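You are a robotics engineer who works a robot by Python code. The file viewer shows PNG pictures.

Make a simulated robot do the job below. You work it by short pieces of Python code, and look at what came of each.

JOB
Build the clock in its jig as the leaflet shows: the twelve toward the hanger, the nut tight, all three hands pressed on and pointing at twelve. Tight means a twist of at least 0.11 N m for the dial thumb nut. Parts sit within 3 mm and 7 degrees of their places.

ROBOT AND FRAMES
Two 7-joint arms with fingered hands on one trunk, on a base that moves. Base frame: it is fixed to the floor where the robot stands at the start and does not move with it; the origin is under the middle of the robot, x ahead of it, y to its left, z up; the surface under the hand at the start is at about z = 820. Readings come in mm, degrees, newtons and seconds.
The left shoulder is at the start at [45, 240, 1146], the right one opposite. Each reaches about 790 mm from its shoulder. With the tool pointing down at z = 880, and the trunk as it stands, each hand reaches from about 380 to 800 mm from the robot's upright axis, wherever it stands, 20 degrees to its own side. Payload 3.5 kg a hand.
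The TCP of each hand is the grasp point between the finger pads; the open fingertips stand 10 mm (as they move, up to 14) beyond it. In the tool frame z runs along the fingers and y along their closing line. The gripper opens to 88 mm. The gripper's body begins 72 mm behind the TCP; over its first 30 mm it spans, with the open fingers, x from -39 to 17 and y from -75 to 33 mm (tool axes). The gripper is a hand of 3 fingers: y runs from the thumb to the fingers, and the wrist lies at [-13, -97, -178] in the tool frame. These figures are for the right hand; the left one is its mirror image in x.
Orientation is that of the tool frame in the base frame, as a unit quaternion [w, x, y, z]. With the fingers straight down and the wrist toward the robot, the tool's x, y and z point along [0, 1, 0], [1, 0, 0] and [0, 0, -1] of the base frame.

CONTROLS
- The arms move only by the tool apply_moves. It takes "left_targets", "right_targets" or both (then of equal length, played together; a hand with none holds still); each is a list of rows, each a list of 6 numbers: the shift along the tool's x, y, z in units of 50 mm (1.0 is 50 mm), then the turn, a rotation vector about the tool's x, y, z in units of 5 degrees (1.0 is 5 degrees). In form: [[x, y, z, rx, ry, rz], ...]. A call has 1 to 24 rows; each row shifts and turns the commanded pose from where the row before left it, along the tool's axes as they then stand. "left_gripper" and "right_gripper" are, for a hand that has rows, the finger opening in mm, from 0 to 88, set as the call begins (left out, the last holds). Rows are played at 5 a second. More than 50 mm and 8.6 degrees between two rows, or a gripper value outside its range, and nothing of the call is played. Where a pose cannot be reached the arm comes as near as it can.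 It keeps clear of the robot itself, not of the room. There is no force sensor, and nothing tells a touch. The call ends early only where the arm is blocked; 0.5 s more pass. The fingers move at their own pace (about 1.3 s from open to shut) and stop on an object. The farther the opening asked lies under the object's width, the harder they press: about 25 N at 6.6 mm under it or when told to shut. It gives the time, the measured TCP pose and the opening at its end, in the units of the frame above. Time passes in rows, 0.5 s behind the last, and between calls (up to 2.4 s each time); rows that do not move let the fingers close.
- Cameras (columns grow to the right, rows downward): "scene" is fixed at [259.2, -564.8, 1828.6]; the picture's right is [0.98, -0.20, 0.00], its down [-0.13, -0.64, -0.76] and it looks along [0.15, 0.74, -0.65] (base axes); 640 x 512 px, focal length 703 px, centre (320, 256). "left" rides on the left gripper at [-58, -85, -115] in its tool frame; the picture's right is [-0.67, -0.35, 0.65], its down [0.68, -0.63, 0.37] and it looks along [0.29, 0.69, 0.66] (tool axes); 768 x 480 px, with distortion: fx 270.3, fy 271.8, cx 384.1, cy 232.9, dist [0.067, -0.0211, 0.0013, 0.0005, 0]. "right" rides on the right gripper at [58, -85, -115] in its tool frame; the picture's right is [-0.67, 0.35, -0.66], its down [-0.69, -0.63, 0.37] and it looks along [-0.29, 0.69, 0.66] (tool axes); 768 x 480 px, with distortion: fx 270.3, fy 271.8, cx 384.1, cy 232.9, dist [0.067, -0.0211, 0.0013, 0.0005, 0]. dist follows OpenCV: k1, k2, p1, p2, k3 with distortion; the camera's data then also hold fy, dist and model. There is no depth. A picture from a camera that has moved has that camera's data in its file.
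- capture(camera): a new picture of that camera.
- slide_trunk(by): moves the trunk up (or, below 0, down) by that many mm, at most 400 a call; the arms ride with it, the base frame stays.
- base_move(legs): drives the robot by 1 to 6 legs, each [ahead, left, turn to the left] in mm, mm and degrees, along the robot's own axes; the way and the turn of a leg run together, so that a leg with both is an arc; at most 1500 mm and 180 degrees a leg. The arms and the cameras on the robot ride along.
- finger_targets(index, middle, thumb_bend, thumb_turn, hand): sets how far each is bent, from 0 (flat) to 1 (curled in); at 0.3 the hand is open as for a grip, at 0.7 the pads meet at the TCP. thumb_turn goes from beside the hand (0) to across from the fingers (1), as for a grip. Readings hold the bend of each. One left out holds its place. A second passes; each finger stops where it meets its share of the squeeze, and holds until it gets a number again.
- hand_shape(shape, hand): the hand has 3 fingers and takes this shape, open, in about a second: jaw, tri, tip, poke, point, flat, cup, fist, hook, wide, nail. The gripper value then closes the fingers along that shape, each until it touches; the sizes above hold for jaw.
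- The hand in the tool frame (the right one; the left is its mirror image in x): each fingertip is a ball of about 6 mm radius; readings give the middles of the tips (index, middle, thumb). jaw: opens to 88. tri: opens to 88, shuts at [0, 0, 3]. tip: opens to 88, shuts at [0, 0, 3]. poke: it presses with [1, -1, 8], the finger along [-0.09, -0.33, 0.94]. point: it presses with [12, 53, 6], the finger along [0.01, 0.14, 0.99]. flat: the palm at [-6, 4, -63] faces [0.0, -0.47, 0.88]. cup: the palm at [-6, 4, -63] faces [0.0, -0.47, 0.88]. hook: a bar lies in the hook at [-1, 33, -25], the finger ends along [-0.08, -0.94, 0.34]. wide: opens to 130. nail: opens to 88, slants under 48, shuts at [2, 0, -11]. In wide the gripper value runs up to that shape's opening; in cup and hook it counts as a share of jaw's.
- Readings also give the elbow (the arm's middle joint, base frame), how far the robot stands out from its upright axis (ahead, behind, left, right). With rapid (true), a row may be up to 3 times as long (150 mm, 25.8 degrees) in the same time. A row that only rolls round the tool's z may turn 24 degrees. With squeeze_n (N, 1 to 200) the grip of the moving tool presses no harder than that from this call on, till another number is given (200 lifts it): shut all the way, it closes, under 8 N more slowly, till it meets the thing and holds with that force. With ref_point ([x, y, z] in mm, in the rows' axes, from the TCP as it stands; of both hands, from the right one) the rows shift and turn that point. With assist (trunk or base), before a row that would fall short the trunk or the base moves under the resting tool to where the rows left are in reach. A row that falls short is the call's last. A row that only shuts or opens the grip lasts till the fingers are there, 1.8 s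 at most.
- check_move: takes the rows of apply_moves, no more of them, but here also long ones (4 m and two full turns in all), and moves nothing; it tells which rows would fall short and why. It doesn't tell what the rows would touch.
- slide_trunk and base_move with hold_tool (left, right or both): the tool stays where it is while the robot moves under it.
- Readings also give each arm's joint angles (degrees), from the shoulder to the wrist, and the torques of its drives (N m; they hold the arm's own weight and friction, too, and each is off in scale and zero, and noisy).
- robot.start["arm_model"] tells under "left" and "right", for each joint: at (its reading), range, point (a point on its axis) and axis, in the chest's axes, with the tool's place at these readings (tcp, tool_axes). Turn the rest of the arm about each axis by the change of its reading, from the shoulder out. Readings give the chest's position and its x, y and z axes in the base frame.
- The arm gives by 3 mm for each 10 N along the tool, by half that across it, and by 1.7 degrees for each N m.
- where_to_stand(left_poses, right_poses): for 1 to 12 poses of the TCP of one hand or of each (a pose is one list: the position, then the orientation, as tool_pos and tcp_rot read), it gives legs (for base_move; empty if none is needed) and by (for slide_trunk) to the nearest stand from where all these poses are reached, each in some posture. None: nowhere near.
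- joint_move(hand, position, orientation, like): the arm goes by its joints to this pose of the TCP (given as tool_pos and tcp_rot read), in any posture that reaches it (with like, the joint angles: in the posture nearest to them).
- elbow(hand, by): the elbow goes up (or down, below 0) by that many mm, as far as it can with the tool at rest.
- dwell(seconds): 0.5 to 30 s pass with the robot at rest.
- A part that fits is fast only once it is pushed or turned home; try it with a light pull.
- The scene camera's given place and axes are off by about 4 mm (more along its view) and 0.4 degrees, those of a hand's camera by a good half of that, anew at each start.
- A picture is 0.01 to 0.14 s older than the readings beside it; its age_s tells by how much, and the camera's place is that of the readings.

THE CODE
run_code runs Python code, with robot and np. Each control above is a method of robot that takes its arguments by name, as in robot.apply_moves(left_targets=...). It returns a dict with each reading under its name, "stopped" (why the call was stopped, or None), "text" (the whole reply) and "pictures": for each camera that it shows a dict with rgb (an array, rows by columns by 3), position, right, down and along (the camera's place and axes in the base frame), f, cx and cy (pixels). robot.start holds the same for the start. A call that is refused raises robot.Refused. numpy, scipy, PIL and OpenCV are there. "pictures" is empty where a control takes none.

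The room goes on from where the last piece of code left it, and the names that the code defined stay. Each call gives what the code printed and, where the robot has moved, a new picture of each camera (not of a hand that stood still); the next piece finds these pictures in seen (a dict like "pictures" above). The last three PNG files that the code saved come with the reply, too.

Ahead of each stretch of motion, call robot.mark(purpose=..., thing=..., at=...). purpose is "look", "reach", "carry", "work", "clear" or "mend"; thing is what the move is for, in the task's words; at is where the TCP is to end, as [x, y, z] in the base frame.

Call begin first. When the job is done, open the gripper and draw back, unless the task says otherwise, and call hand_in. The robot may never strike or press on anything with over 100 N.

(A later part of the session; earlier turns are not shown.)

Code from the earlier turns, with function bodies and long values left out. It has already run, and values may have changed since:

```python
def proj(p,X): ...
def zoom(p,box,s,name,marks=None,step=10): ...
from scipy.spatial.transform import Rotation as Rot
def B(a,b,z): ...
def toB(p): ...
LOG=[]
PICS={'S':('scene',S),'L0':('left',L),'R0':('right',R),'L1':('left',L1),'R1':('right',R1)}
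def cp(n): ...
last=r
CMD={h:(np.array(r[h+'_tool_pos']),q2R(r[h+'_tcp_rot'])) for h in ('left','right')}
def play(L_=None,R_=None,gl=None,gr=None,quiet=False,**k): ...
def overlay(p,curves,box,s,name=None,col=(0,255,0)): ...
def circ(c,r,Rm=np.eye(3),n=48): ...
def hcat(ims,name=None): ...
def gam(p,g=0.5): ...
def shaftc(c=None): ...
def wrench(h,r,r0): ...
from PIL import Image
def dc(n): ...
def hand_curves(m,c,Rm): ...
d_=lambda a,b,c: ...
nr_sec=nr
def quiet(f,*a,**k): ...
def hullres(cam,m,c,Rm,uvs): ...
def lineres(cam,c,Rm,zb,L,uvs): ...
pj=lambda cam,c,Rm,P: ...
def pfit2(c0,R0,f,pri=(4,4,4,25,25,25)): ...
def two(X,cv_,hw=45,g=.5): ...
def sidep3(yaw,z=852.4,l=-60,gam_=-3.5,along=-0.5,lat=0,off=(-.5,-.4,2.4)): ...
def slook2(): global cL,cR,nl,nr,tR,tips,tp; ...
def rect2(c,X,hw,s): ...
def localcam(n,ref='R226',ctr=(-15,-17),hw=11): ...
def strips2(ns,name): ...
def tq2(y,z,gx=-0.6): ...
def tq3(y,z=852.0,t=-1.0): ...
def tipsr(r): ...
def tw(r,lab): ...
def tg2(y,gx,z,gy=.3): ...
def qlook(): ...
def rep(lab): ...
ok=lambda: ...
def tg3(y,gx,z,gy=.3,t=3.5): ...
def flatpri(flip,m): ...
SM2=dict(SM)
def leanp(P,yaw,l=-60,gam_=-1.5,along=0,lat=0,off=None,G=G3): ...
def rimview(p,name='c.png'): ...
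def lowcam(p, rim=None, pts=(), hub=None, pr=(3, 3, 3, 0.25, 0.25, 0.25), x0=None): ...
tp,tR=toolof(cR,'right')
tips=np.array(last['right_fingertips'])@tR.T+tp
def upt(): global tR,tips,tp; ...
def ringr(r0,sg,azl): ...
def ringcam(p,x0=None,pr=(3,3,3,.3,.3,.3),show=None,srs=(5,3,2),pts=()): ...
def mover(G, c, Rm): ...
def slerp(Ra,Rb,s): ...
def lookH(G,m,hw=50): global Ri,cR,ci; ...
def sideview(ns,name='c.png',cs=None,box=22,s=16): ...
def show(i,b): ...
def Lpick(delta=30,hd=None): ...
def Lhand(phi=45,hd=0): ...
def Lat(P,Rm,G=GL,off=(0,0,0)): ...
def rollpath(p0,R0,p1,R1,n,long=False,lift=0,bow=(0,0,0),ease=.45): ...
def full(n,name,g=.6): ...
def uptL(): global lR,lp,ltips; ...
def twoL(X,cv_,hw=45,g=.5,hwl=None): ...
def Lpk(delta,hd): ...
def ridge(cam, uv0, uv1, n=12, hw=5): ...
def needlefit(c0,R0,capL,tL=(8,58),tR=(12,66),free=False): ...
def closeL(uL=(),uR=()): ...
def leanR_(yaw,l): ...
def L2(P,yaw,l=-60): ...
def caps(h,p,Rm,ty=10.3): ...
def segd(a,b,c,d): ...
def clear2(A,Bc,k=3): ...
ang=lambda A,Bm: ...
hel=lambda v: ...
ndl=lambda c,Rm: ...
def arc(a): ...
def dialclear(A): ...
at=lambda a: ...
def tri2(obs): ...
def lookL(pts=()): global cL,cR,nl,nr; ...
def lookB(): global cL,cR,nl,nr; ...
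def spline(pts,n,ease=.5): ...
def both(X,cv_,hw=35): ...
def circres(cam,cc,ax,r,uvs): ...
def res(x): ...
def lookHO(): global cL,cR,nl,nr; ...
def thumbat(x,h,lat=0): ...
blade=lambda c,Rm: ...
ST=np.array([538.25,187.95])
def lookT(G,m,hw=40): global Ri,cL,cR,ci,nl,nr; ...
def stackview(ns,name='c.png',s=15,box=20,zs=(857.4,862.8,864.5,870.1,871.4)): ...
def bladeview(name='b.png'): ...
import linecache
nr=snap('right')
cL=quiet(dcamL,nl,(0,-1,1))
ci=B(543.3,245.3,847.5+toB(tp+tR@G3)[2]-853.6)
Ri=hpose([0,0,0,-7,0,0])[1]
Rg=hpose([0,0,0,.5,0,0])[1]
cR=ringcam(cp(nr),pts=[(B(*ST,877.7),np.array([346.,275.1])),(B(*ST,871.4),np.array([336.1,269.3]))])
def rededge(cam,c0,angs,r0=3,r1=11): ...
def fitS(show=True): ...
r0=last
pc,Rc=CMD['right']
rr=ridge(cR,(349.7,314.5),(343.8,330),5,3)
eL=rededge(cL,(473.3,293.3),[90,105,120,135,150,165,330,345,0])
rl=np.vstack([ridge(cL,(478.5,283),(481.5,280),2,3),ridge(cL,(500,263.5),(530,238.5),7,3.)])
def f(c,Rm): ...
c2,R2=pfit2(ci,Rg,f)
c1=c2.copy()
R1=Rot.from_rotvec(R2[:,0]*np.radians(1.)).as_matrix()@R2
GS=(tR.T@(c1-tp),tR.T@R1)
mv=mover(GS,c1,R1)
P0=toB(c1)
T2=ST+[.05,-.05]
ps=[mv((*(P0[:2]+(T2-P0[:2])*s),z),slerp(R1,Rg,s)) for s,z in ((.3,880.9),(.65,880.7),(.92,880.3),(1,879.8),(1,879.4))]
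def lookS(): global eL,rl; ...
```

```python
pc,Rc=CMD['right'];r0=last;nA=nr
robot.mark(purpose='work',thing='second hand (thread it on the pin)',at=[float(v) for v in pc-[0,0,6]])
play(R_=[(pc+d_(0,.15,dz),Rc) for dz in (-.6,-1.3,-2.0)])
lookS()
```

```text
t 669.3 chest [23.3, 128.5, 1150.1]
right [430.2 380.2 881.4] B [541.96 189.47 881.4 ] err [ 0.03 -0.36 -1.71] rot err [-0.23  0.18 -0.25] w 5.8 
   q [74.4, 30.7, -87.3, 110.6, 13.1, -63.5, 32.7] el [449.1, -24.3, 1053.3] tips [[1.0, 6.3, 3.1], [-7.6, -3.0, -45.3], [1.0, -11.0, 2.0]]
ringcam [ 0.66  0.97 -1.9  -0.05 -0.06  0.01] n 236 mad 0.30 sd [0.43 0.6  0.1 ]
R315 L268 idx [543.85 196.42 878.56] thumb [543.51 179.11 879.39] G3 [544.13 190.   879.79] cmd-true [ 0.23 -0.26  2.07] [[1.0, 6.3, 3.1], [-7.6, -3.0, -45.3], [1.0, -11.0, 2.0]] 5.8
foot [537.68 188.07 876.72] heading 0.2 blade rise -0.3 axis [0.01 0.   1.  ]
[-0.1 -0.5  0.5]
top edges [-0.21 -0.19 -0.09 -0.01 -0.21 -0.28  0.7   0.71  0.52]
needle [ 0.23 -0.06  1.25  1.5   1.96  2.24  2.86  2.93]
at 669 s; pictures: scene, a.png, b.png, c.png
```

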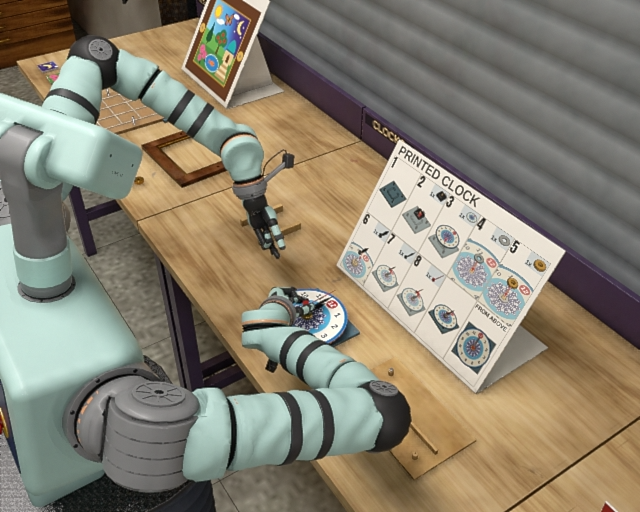

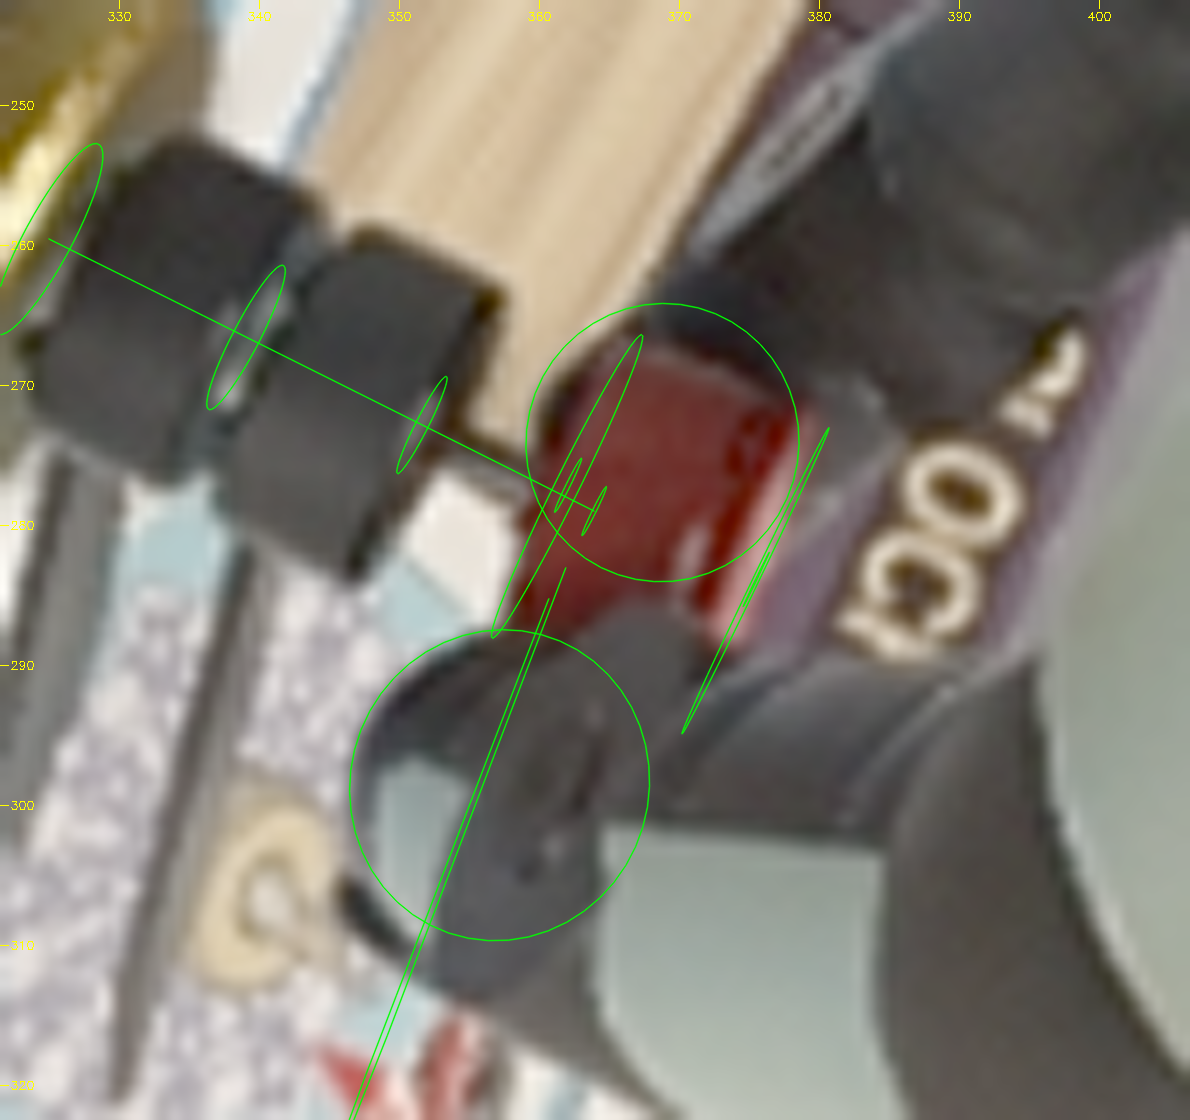

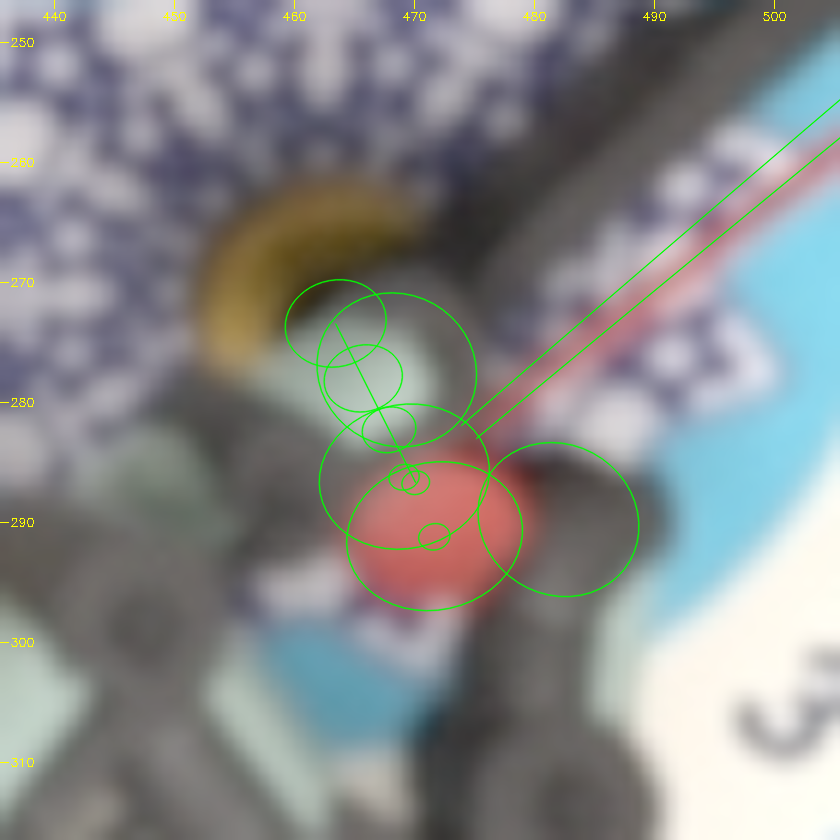

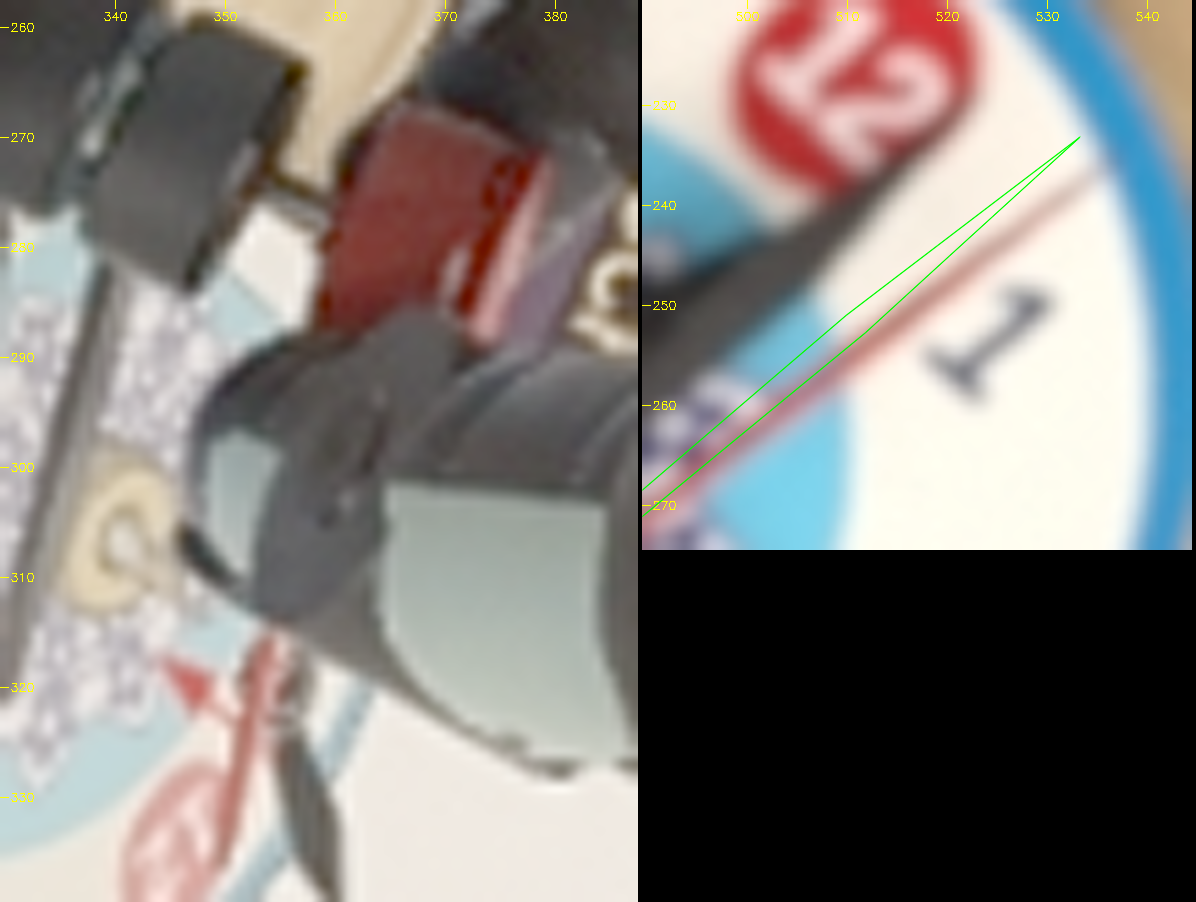

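```python
pc,Rc=CMD['right']
play(R_=[(pc+d_(*v),Rc) for v in ((.4,-.15,-.3),(.6,-.25,-1.0),(.6,-.25,-1.8),(.6,-.25,-2.5))])
lookS()
```

```text
t 670.5 chest [23.3, 128.5, 1150.1]
right [430.9 379.8 880.5] B [542.46 188.83 880.5 ] err [ 0.08 -0.76 -0.11] rot err [-0.23  0.18 -0.25] w 5.8 
   q [74.3, 30.6, -87.4, 110.1, 12.6, -63.0, 32.6] el [448.7, -20.6, 1049.1] tips [[1.4, 6.3, 3.3], [-7.6, -3.0, -45.3], [1.0, -11.0, 2.0]]
ringcam [ 0.79  0.93 -1.64  0.01 -0.    0.01] n 231 mad 0.32 sd [0.43 0.6  0.09]
R316 L269 idx [545.07 196.47 875.69] thumb [544.75 179.17 876.97] G3 [545.37 190.05 877.36] cmd-true [-0.41 -0.57  2.  ] [[1.4, 6.3, 3.3], [-7.6, -3.0, -45.3], [1.0, -11.0, 2.0]] 5.8
foot [538.92 188.12 874.29] heading 0.2 blade rise -0.3 axis [0.01 0.   1.  ]
[-1.2 -0.9  0.8]
top edges [ 1.04  0.84  0.83  0.86  0.58  0.33  0.2   0.14 -0.02]
needle [-1.03 -0.66 -0.39 -0.29 -0.53 -0.6  -0.73 -0.8 ]
at 670 s; pictures: scene, a.png, b.png, c.png
```

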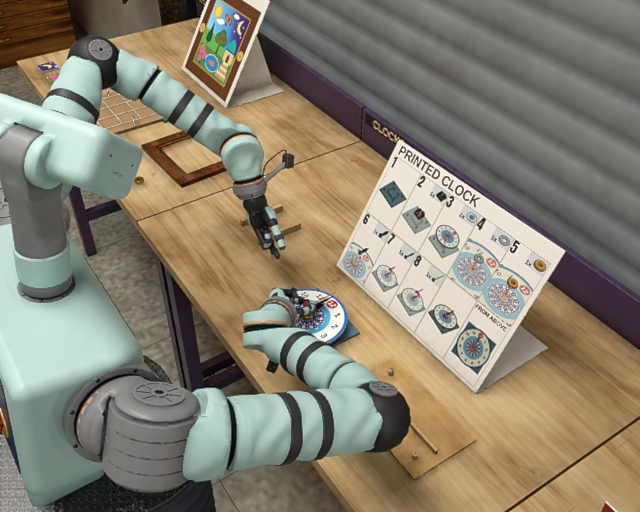

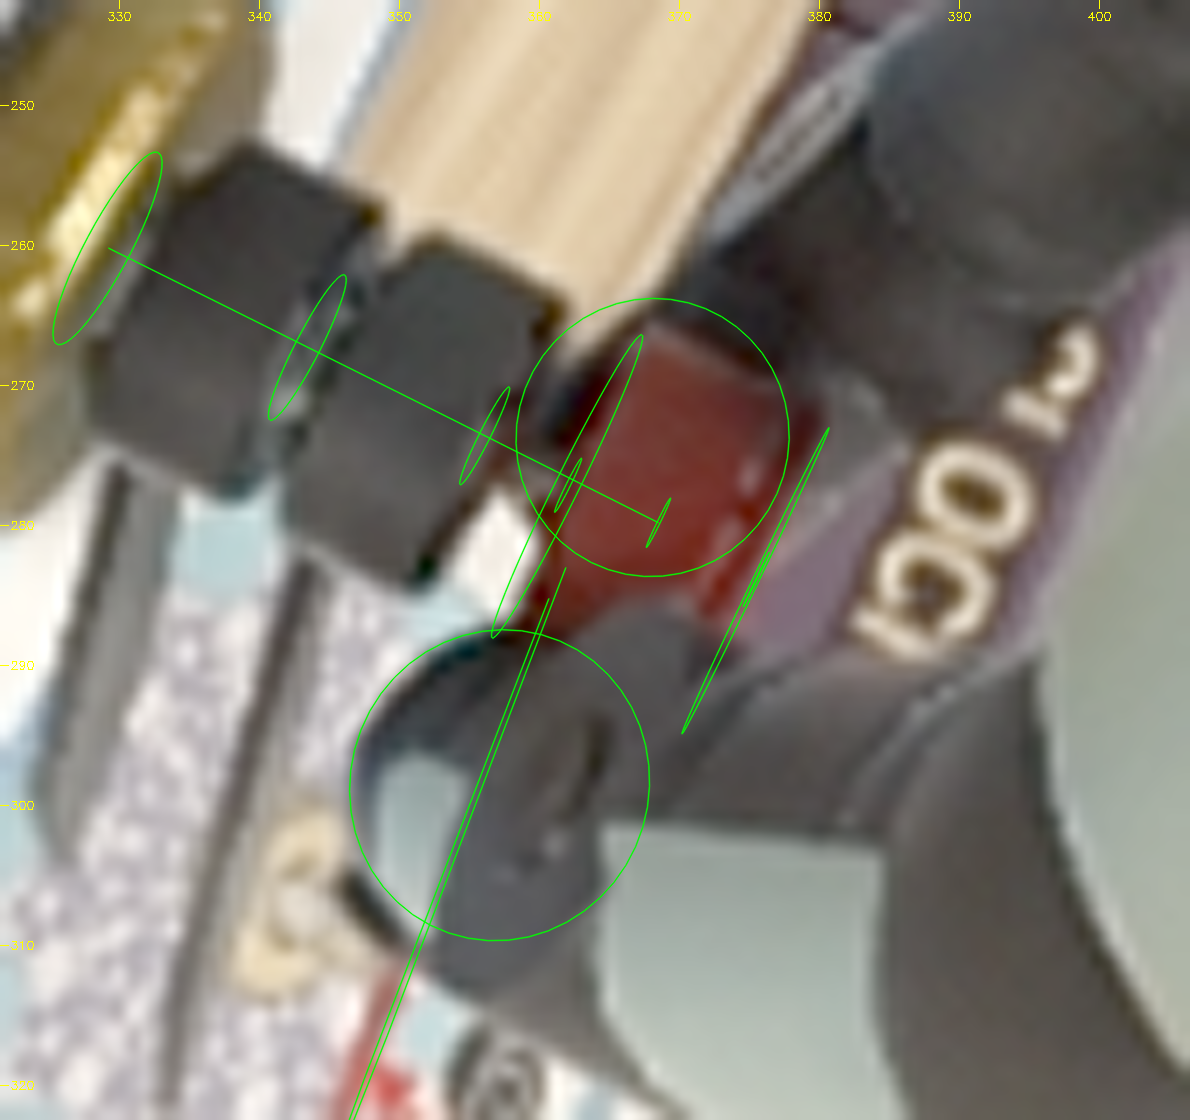

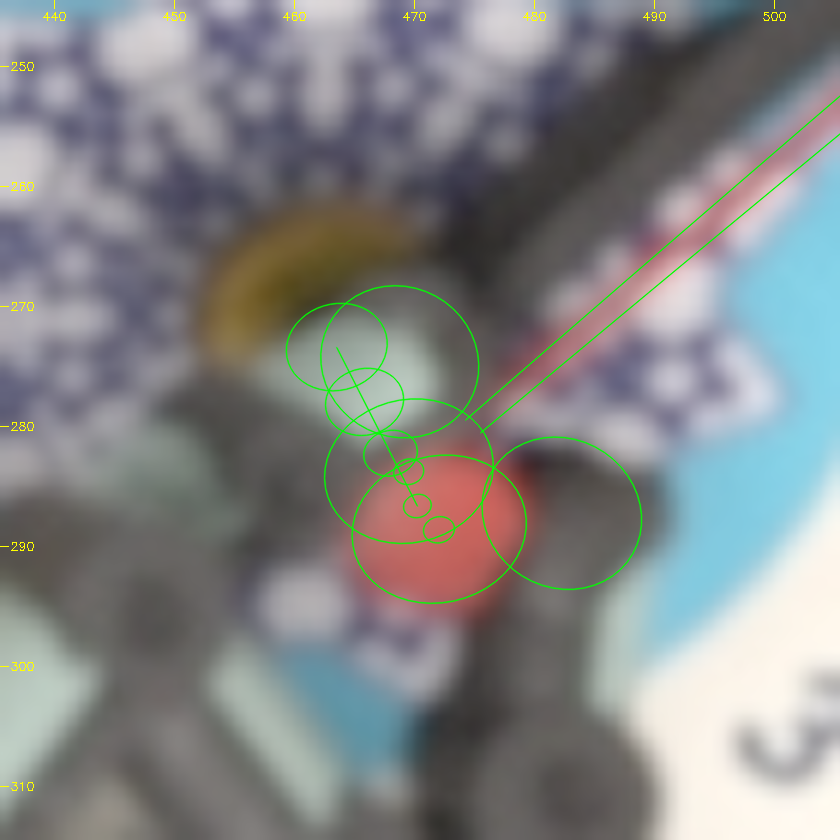

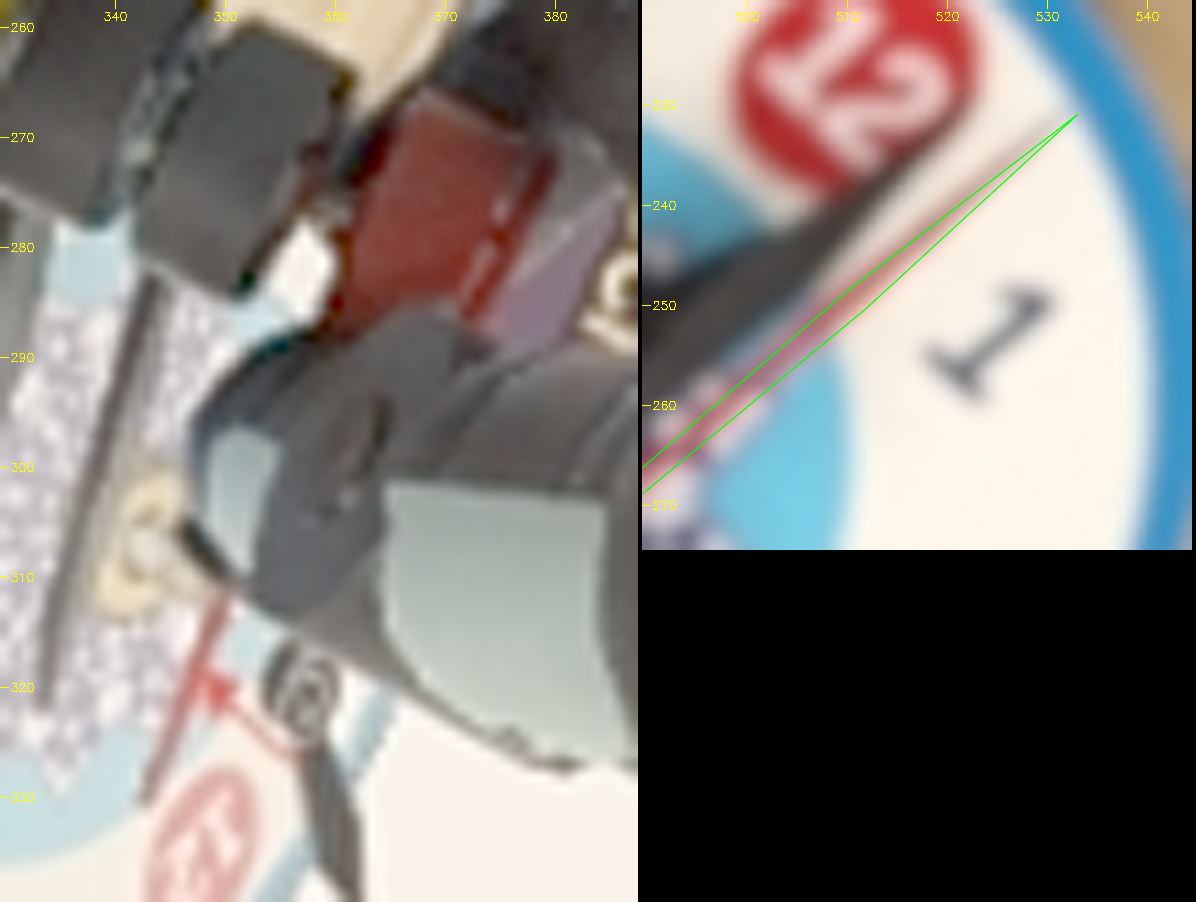

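```python
pc,Rc=CMD['right'];nA=nr
robot.mark(purpose='work',thing='second hand (press on)',at=[float(v) for v in pc-[0,0,5]])
play(R_=[(pc+d_(*v),Rc) for v in ((-.2,-.1,-.3),(-.3,-.1,-1.0),(-.3,-.1,-1.8),(-.3,-.1,-2.5))],squeeze_n=7)
lookS()
```

```text
t 671.5 chest [23.3, 128.6, 1150.1]
right [430.3 378.9 876.6] B [541.57 188.23 876.6 ] err [-0.28 -1.45 -1.51] rot err [-0.17  0.19 -0.35] w 5.8 
   q [73.9, 30.6, -87.5, 110.0, 12.1, -62.9, 32.7] el [445.0, -18.8, 1051.3] tips [[0.6, 5.8, 4.0], [-7.6, -3.0, -45.3], [1.0, -11.0, 2.0]]
ringcam [ 0.7   0.17 -0.3  -0.06 -0.03 -0.01] n 225 mad 0.34 sd [0.43 0.6  0.09]
R317 L270 idx [545.68 195.27 873.61] thumb [544.34 178.43 874.53] G3 [544.96 189.31 874.92] cmd-true [-0.3   0.07  1.95] [[0.6, 5.8, 4.0], [-7.6, -3.0, -45.3], [1.0, -11.0, 2.0]] 5.8
foot [538.51 187.38 871.84] heading 0.2 blade rise -0.3 axis [0.01 0.01 1.  ]
[1.2 1.3 0.4]
top edges [ 0.69  0.52  0.45  0.77  0.62  0.35 -0.02  0.03  0.06]
needle [-0.85 -1.    0.6   0.76  0.77  1.    1.17  1.29]
at 671 s; pictures: scene, a.png, b.png, c.png
```

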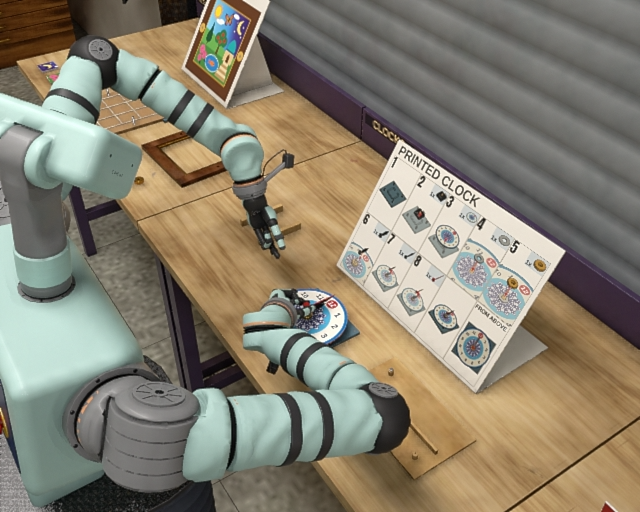

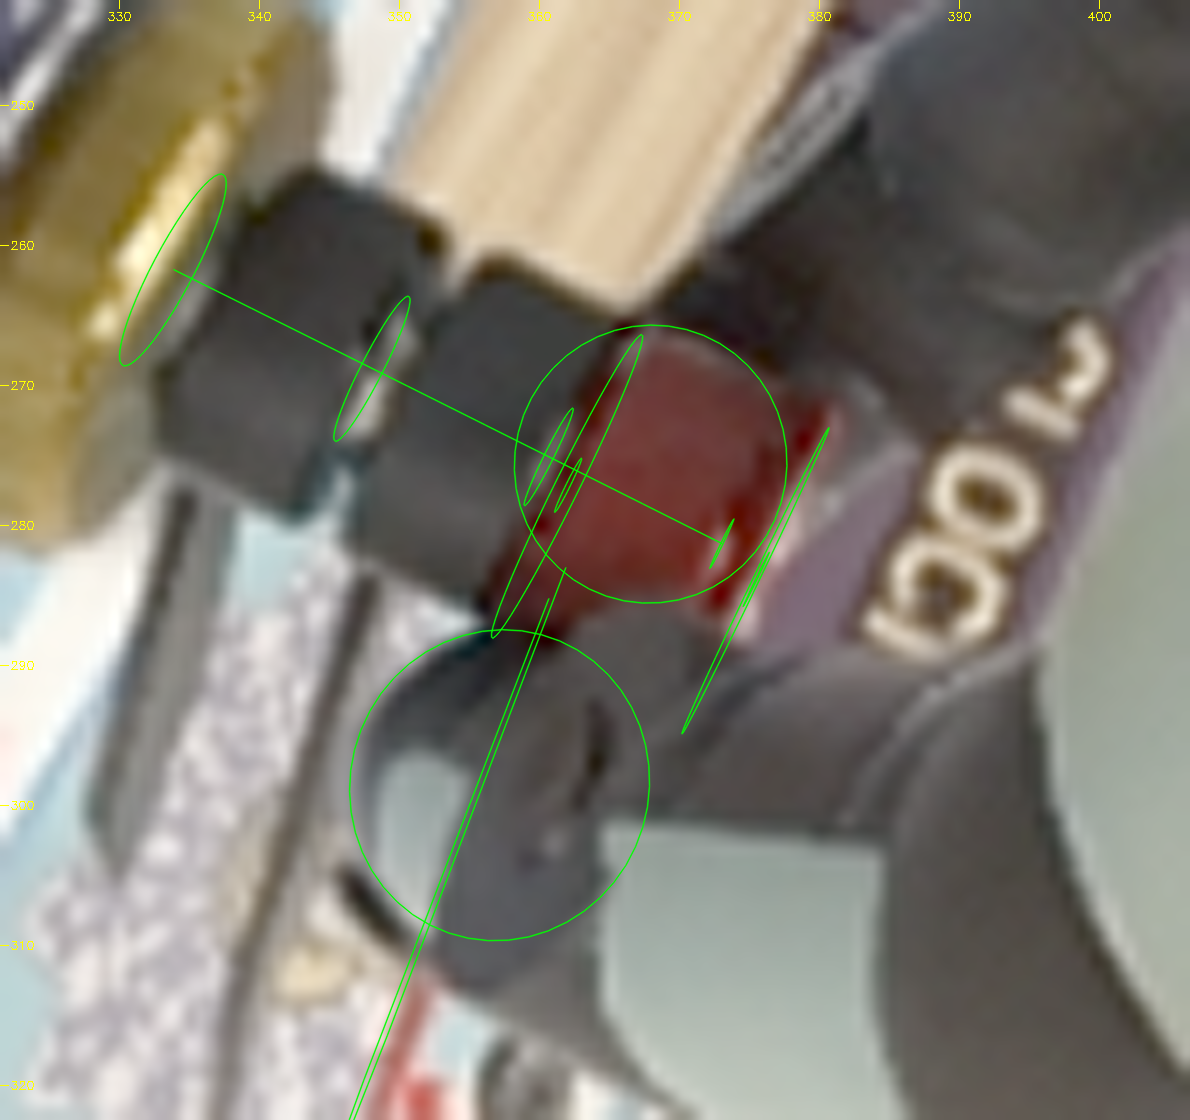

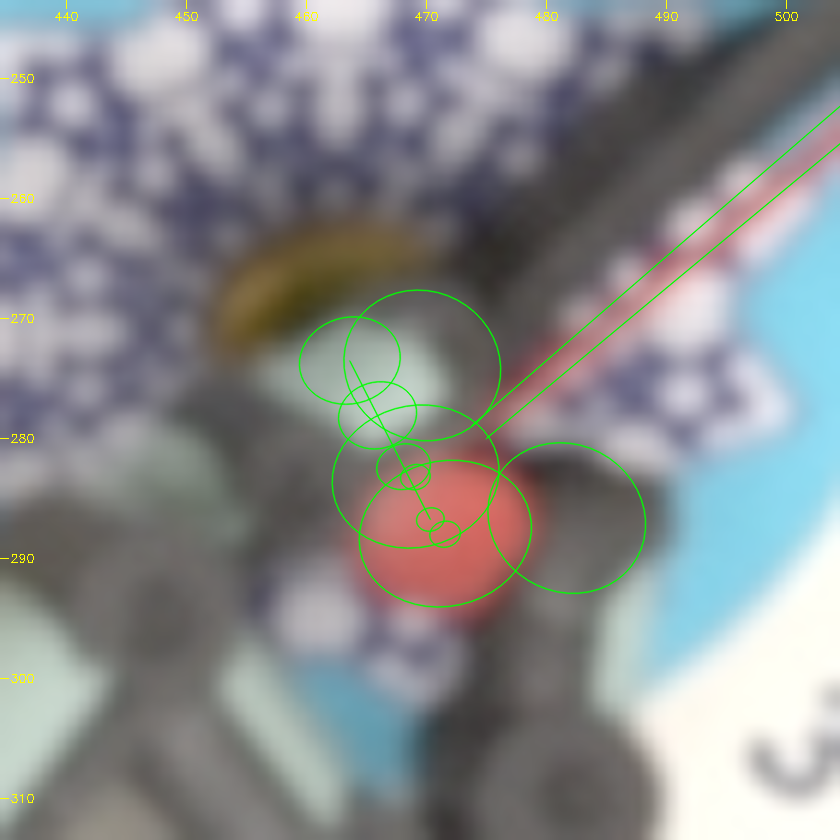

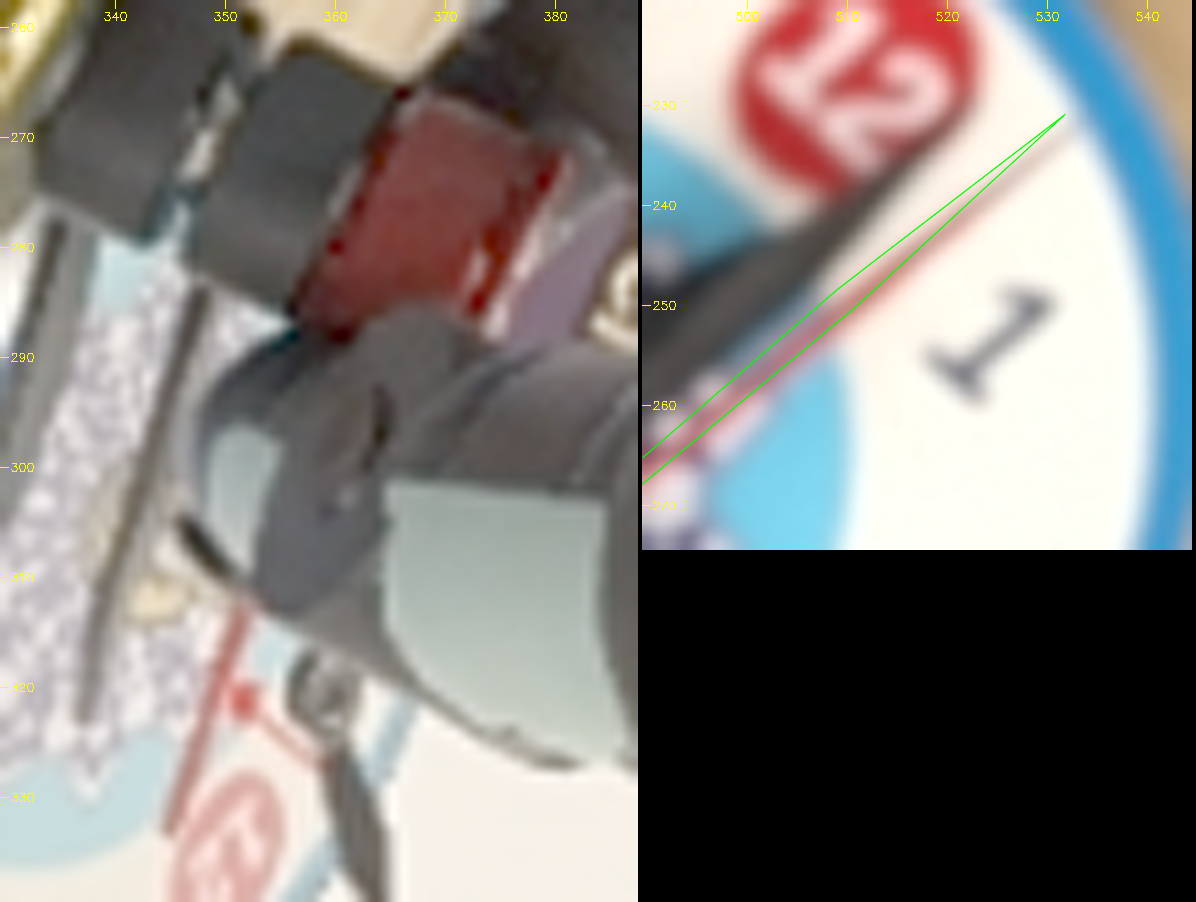

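```python
print(nr_sec)
def capview(ns,name='c.png',s=13,box=26,zs=(862.8,864.6,870.3,872.2,880.1)):
    ims=[]
    for n in ns:
        c=quiet(ringcam,cp(n));uv=proj(c,B(*ST,871))[0].astype(int);u=toB(B(*ST,866)-c['position']);el=np.degrees(np.arctan2(-u[2],np.hypot(*u[:2])));print(n,'dist %.0f el %.0f'%(np.linalg.norm(u),el))
        ims.append(overlay(gam(c,.4),[circ(B(*ST,870.3),6.1),circ(B(*ST,872.2),6.2),circ(B(*ST,880.1),6.2)],(uv[0]-box,uv[1]-box,uv[0]+box,uv[1]+box),s))
    Image.fromarray(hcat(ims)).save(name)
lst=[]
for n,(h,p) in PICS.items():
    if h=='right' and 139<=int(n[1:])<=215:
        u=toB(B(*ST,872)-p['position']);uv=proj(p,B(*ST,875))[0]
        lst.append((n,round(np.linalg.norm(u)),round(np.degrees(np.arctan2(-u[2],np.hypot(*u[:2])))),uv.round().tolist()))
print([l for l in lst if l[2]<22])
capview([nr_sec,nr])
```

```text
R143
[('R145', 160, 13, [388.0, 316.0]), ('R146', 156, 13, [389.0, 313.0]), ('R147', 154, 12, [395.0, 309.0]), ('R148', 153, 10, [400.0, 312.0]), ('R149', 149, 10, [402.0, 307.0])]
R143 dist 173 el 53
R317 dist 146 el 7
at 671 s; pictures: c.png
```

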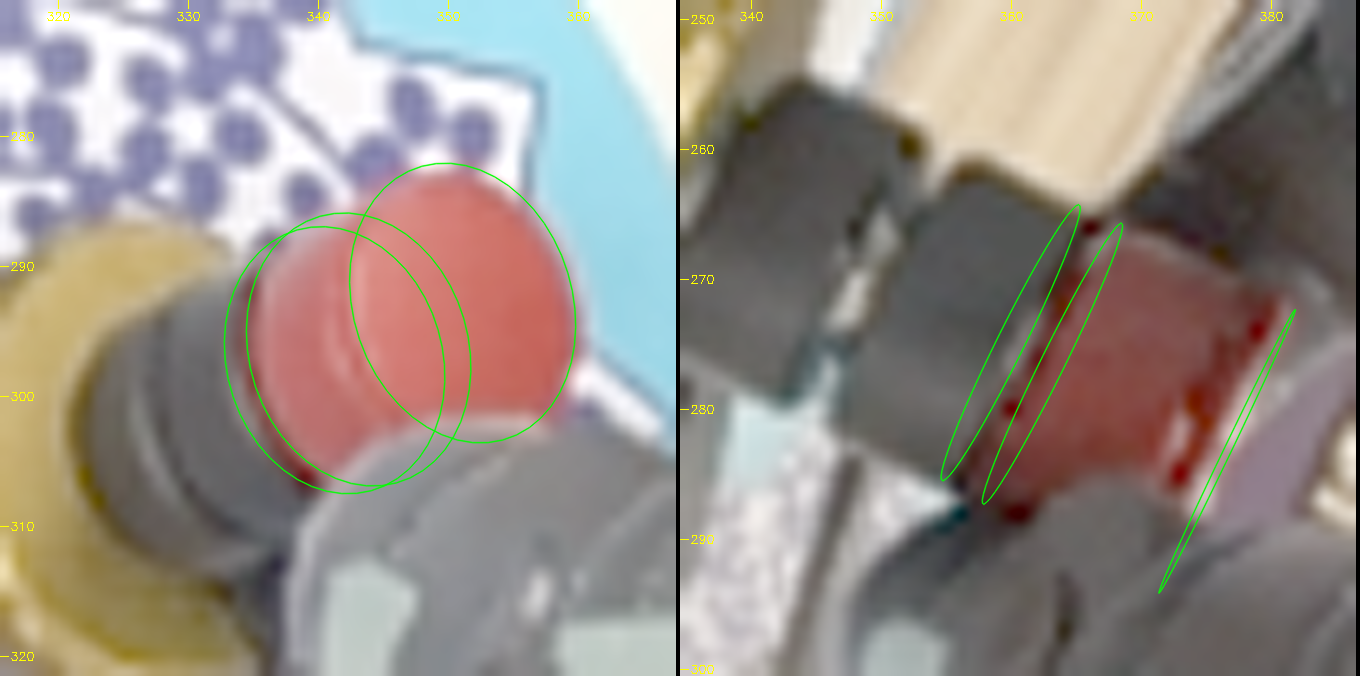

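```python
capview(['R145','R148'],name='a.png',s=13)
capview(['R149',nr],name='b.png',s=13)
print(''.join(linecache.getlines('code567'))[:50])
for r in LOG[-8:]:print(r['t'],r['right_joint torques'])
```

```text
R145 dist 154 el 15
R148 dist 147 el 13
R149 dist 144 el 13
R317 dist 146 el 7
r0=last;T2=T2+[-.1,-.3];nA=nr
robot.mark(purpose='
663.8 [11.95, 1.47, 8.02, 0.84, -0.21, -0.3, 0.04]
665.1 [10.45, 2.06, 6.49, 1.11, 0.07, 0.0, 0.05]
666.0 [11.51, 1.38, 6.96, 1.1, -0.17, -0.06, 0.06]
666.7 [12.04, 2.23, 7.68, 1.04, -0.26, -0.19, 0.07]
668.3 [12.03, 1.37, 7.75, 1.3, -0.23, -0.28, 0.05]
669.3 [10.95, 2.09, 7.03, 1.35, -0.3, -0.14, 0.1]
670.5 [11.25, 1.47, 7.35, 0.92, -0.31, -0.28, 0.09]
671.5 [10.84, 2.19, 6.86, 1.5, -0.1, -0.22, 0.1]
at 671 s; pictures: a.png, b.png
```

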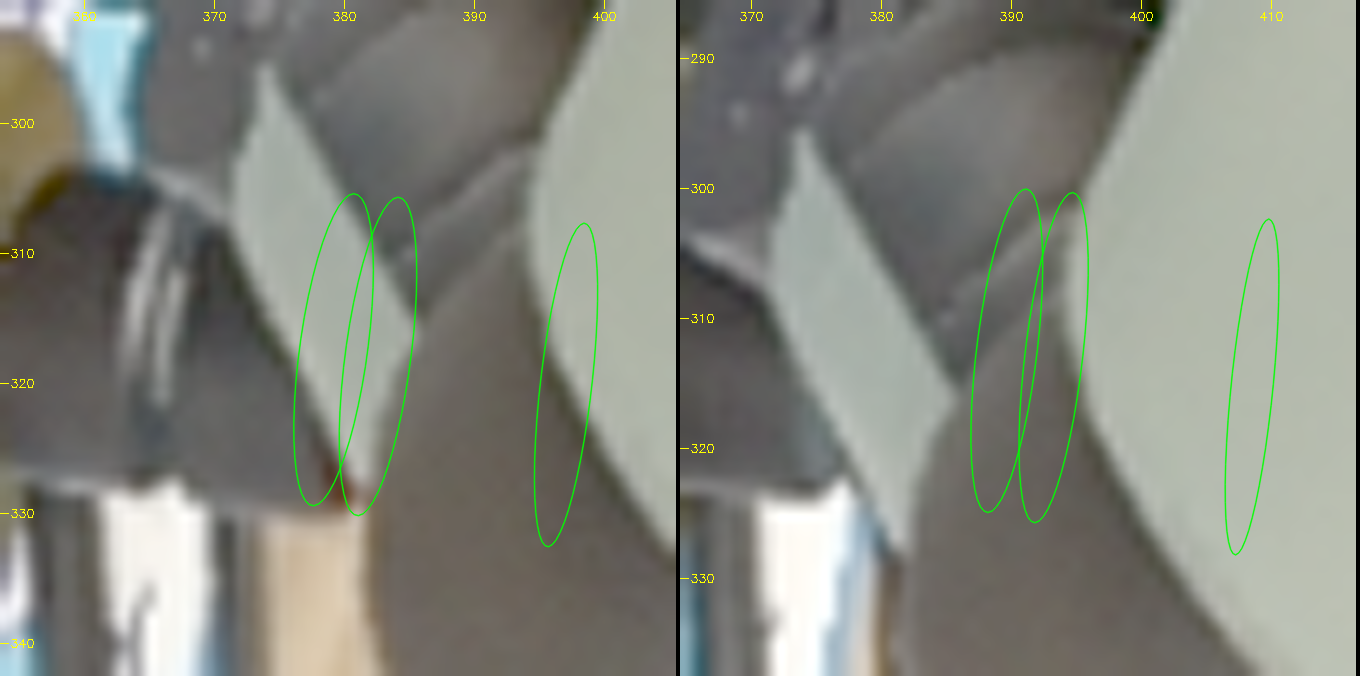

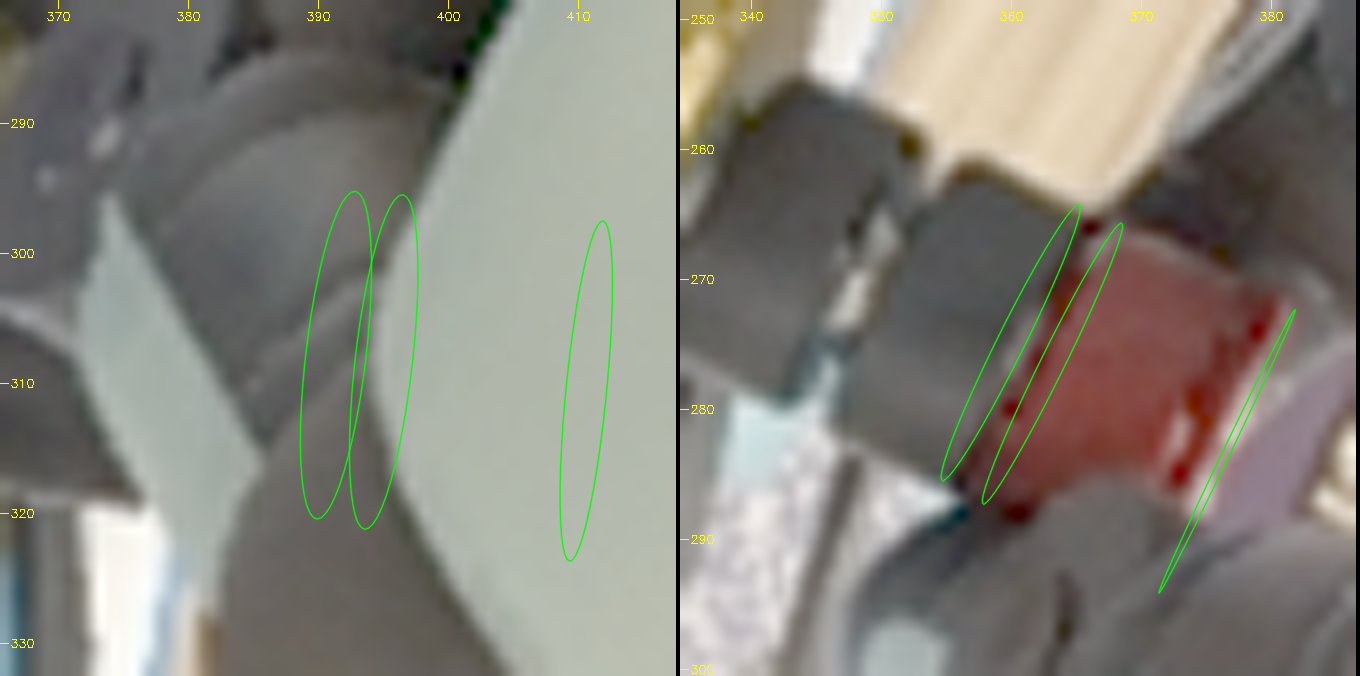

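```python
pc,Rc=CMD['right'];pSeat=pc.copy();nB=nr
play(R_=[(pc+d_(*v),Rc) for v in ((0,.15,-.8),(-.1,.25,-1.7),(-.1,.25,-2.5),(-.1,.25,-3.2))],squeeze_n=11)
lookS();print(last['right_joint torques'])
capview([nB,nr],name='b.png')
```

```text
t 672.7 chest [23.7, 128.8, 1150.2]
right [431.4 379.9 875.3] B [542.96 188.74 875.3 ] err [ 1.   -0.65  0.39] rot err [-0.06  0.11 -0.3 ] w 4.6 
   q [73.6, 30.5, -87.5, 109.6, 11.7, -62.6, 32.6] el [448.2, -24.8, 1047.2] tips [[0.8, 3.8, 2.9], [-6.9, -1.6, -49.0], [0.0, -8.5, 1.8]]
ringcam [ 1.08  1.   -1.08 -0.16  0.46  0.  ] n 222 mad 0.34 sd [0.43 0.59 0.09]
R318 L271 idx [546.23 193.54 871.65] thumb [546.11 181.25 873.09] G3 [546.5  189.61 872.56] cmd-true [-1.94  0.02  1.1 ] [[0.8, 3.8, 2.9], [-6.9, -1.6, -49.0], [0.0, -8.5, 1.8]] 4.6
foot [540.03 187.68 869.54] heading 0.2 blade rise -0.8 axis [0.01 0.   1.  ]
[ 2.3 -1.6  5.8]
top edges [ 3.56  3.3   3.25  2.92  2.23 -0.66 -2.1  -1.64 -0.85]
needle [ 0.45 -0.14 -0.04 -0.05 -0.23 -0.06  1.11  0.99]
[9.18, 0.81, 4.73, 1.82, 0.7, 0.61, 0.22]
R317 dist 146 el 7
R318 dist 144 el 6
at 673 s; pictures: scene, a.png, c.png, b.png
```

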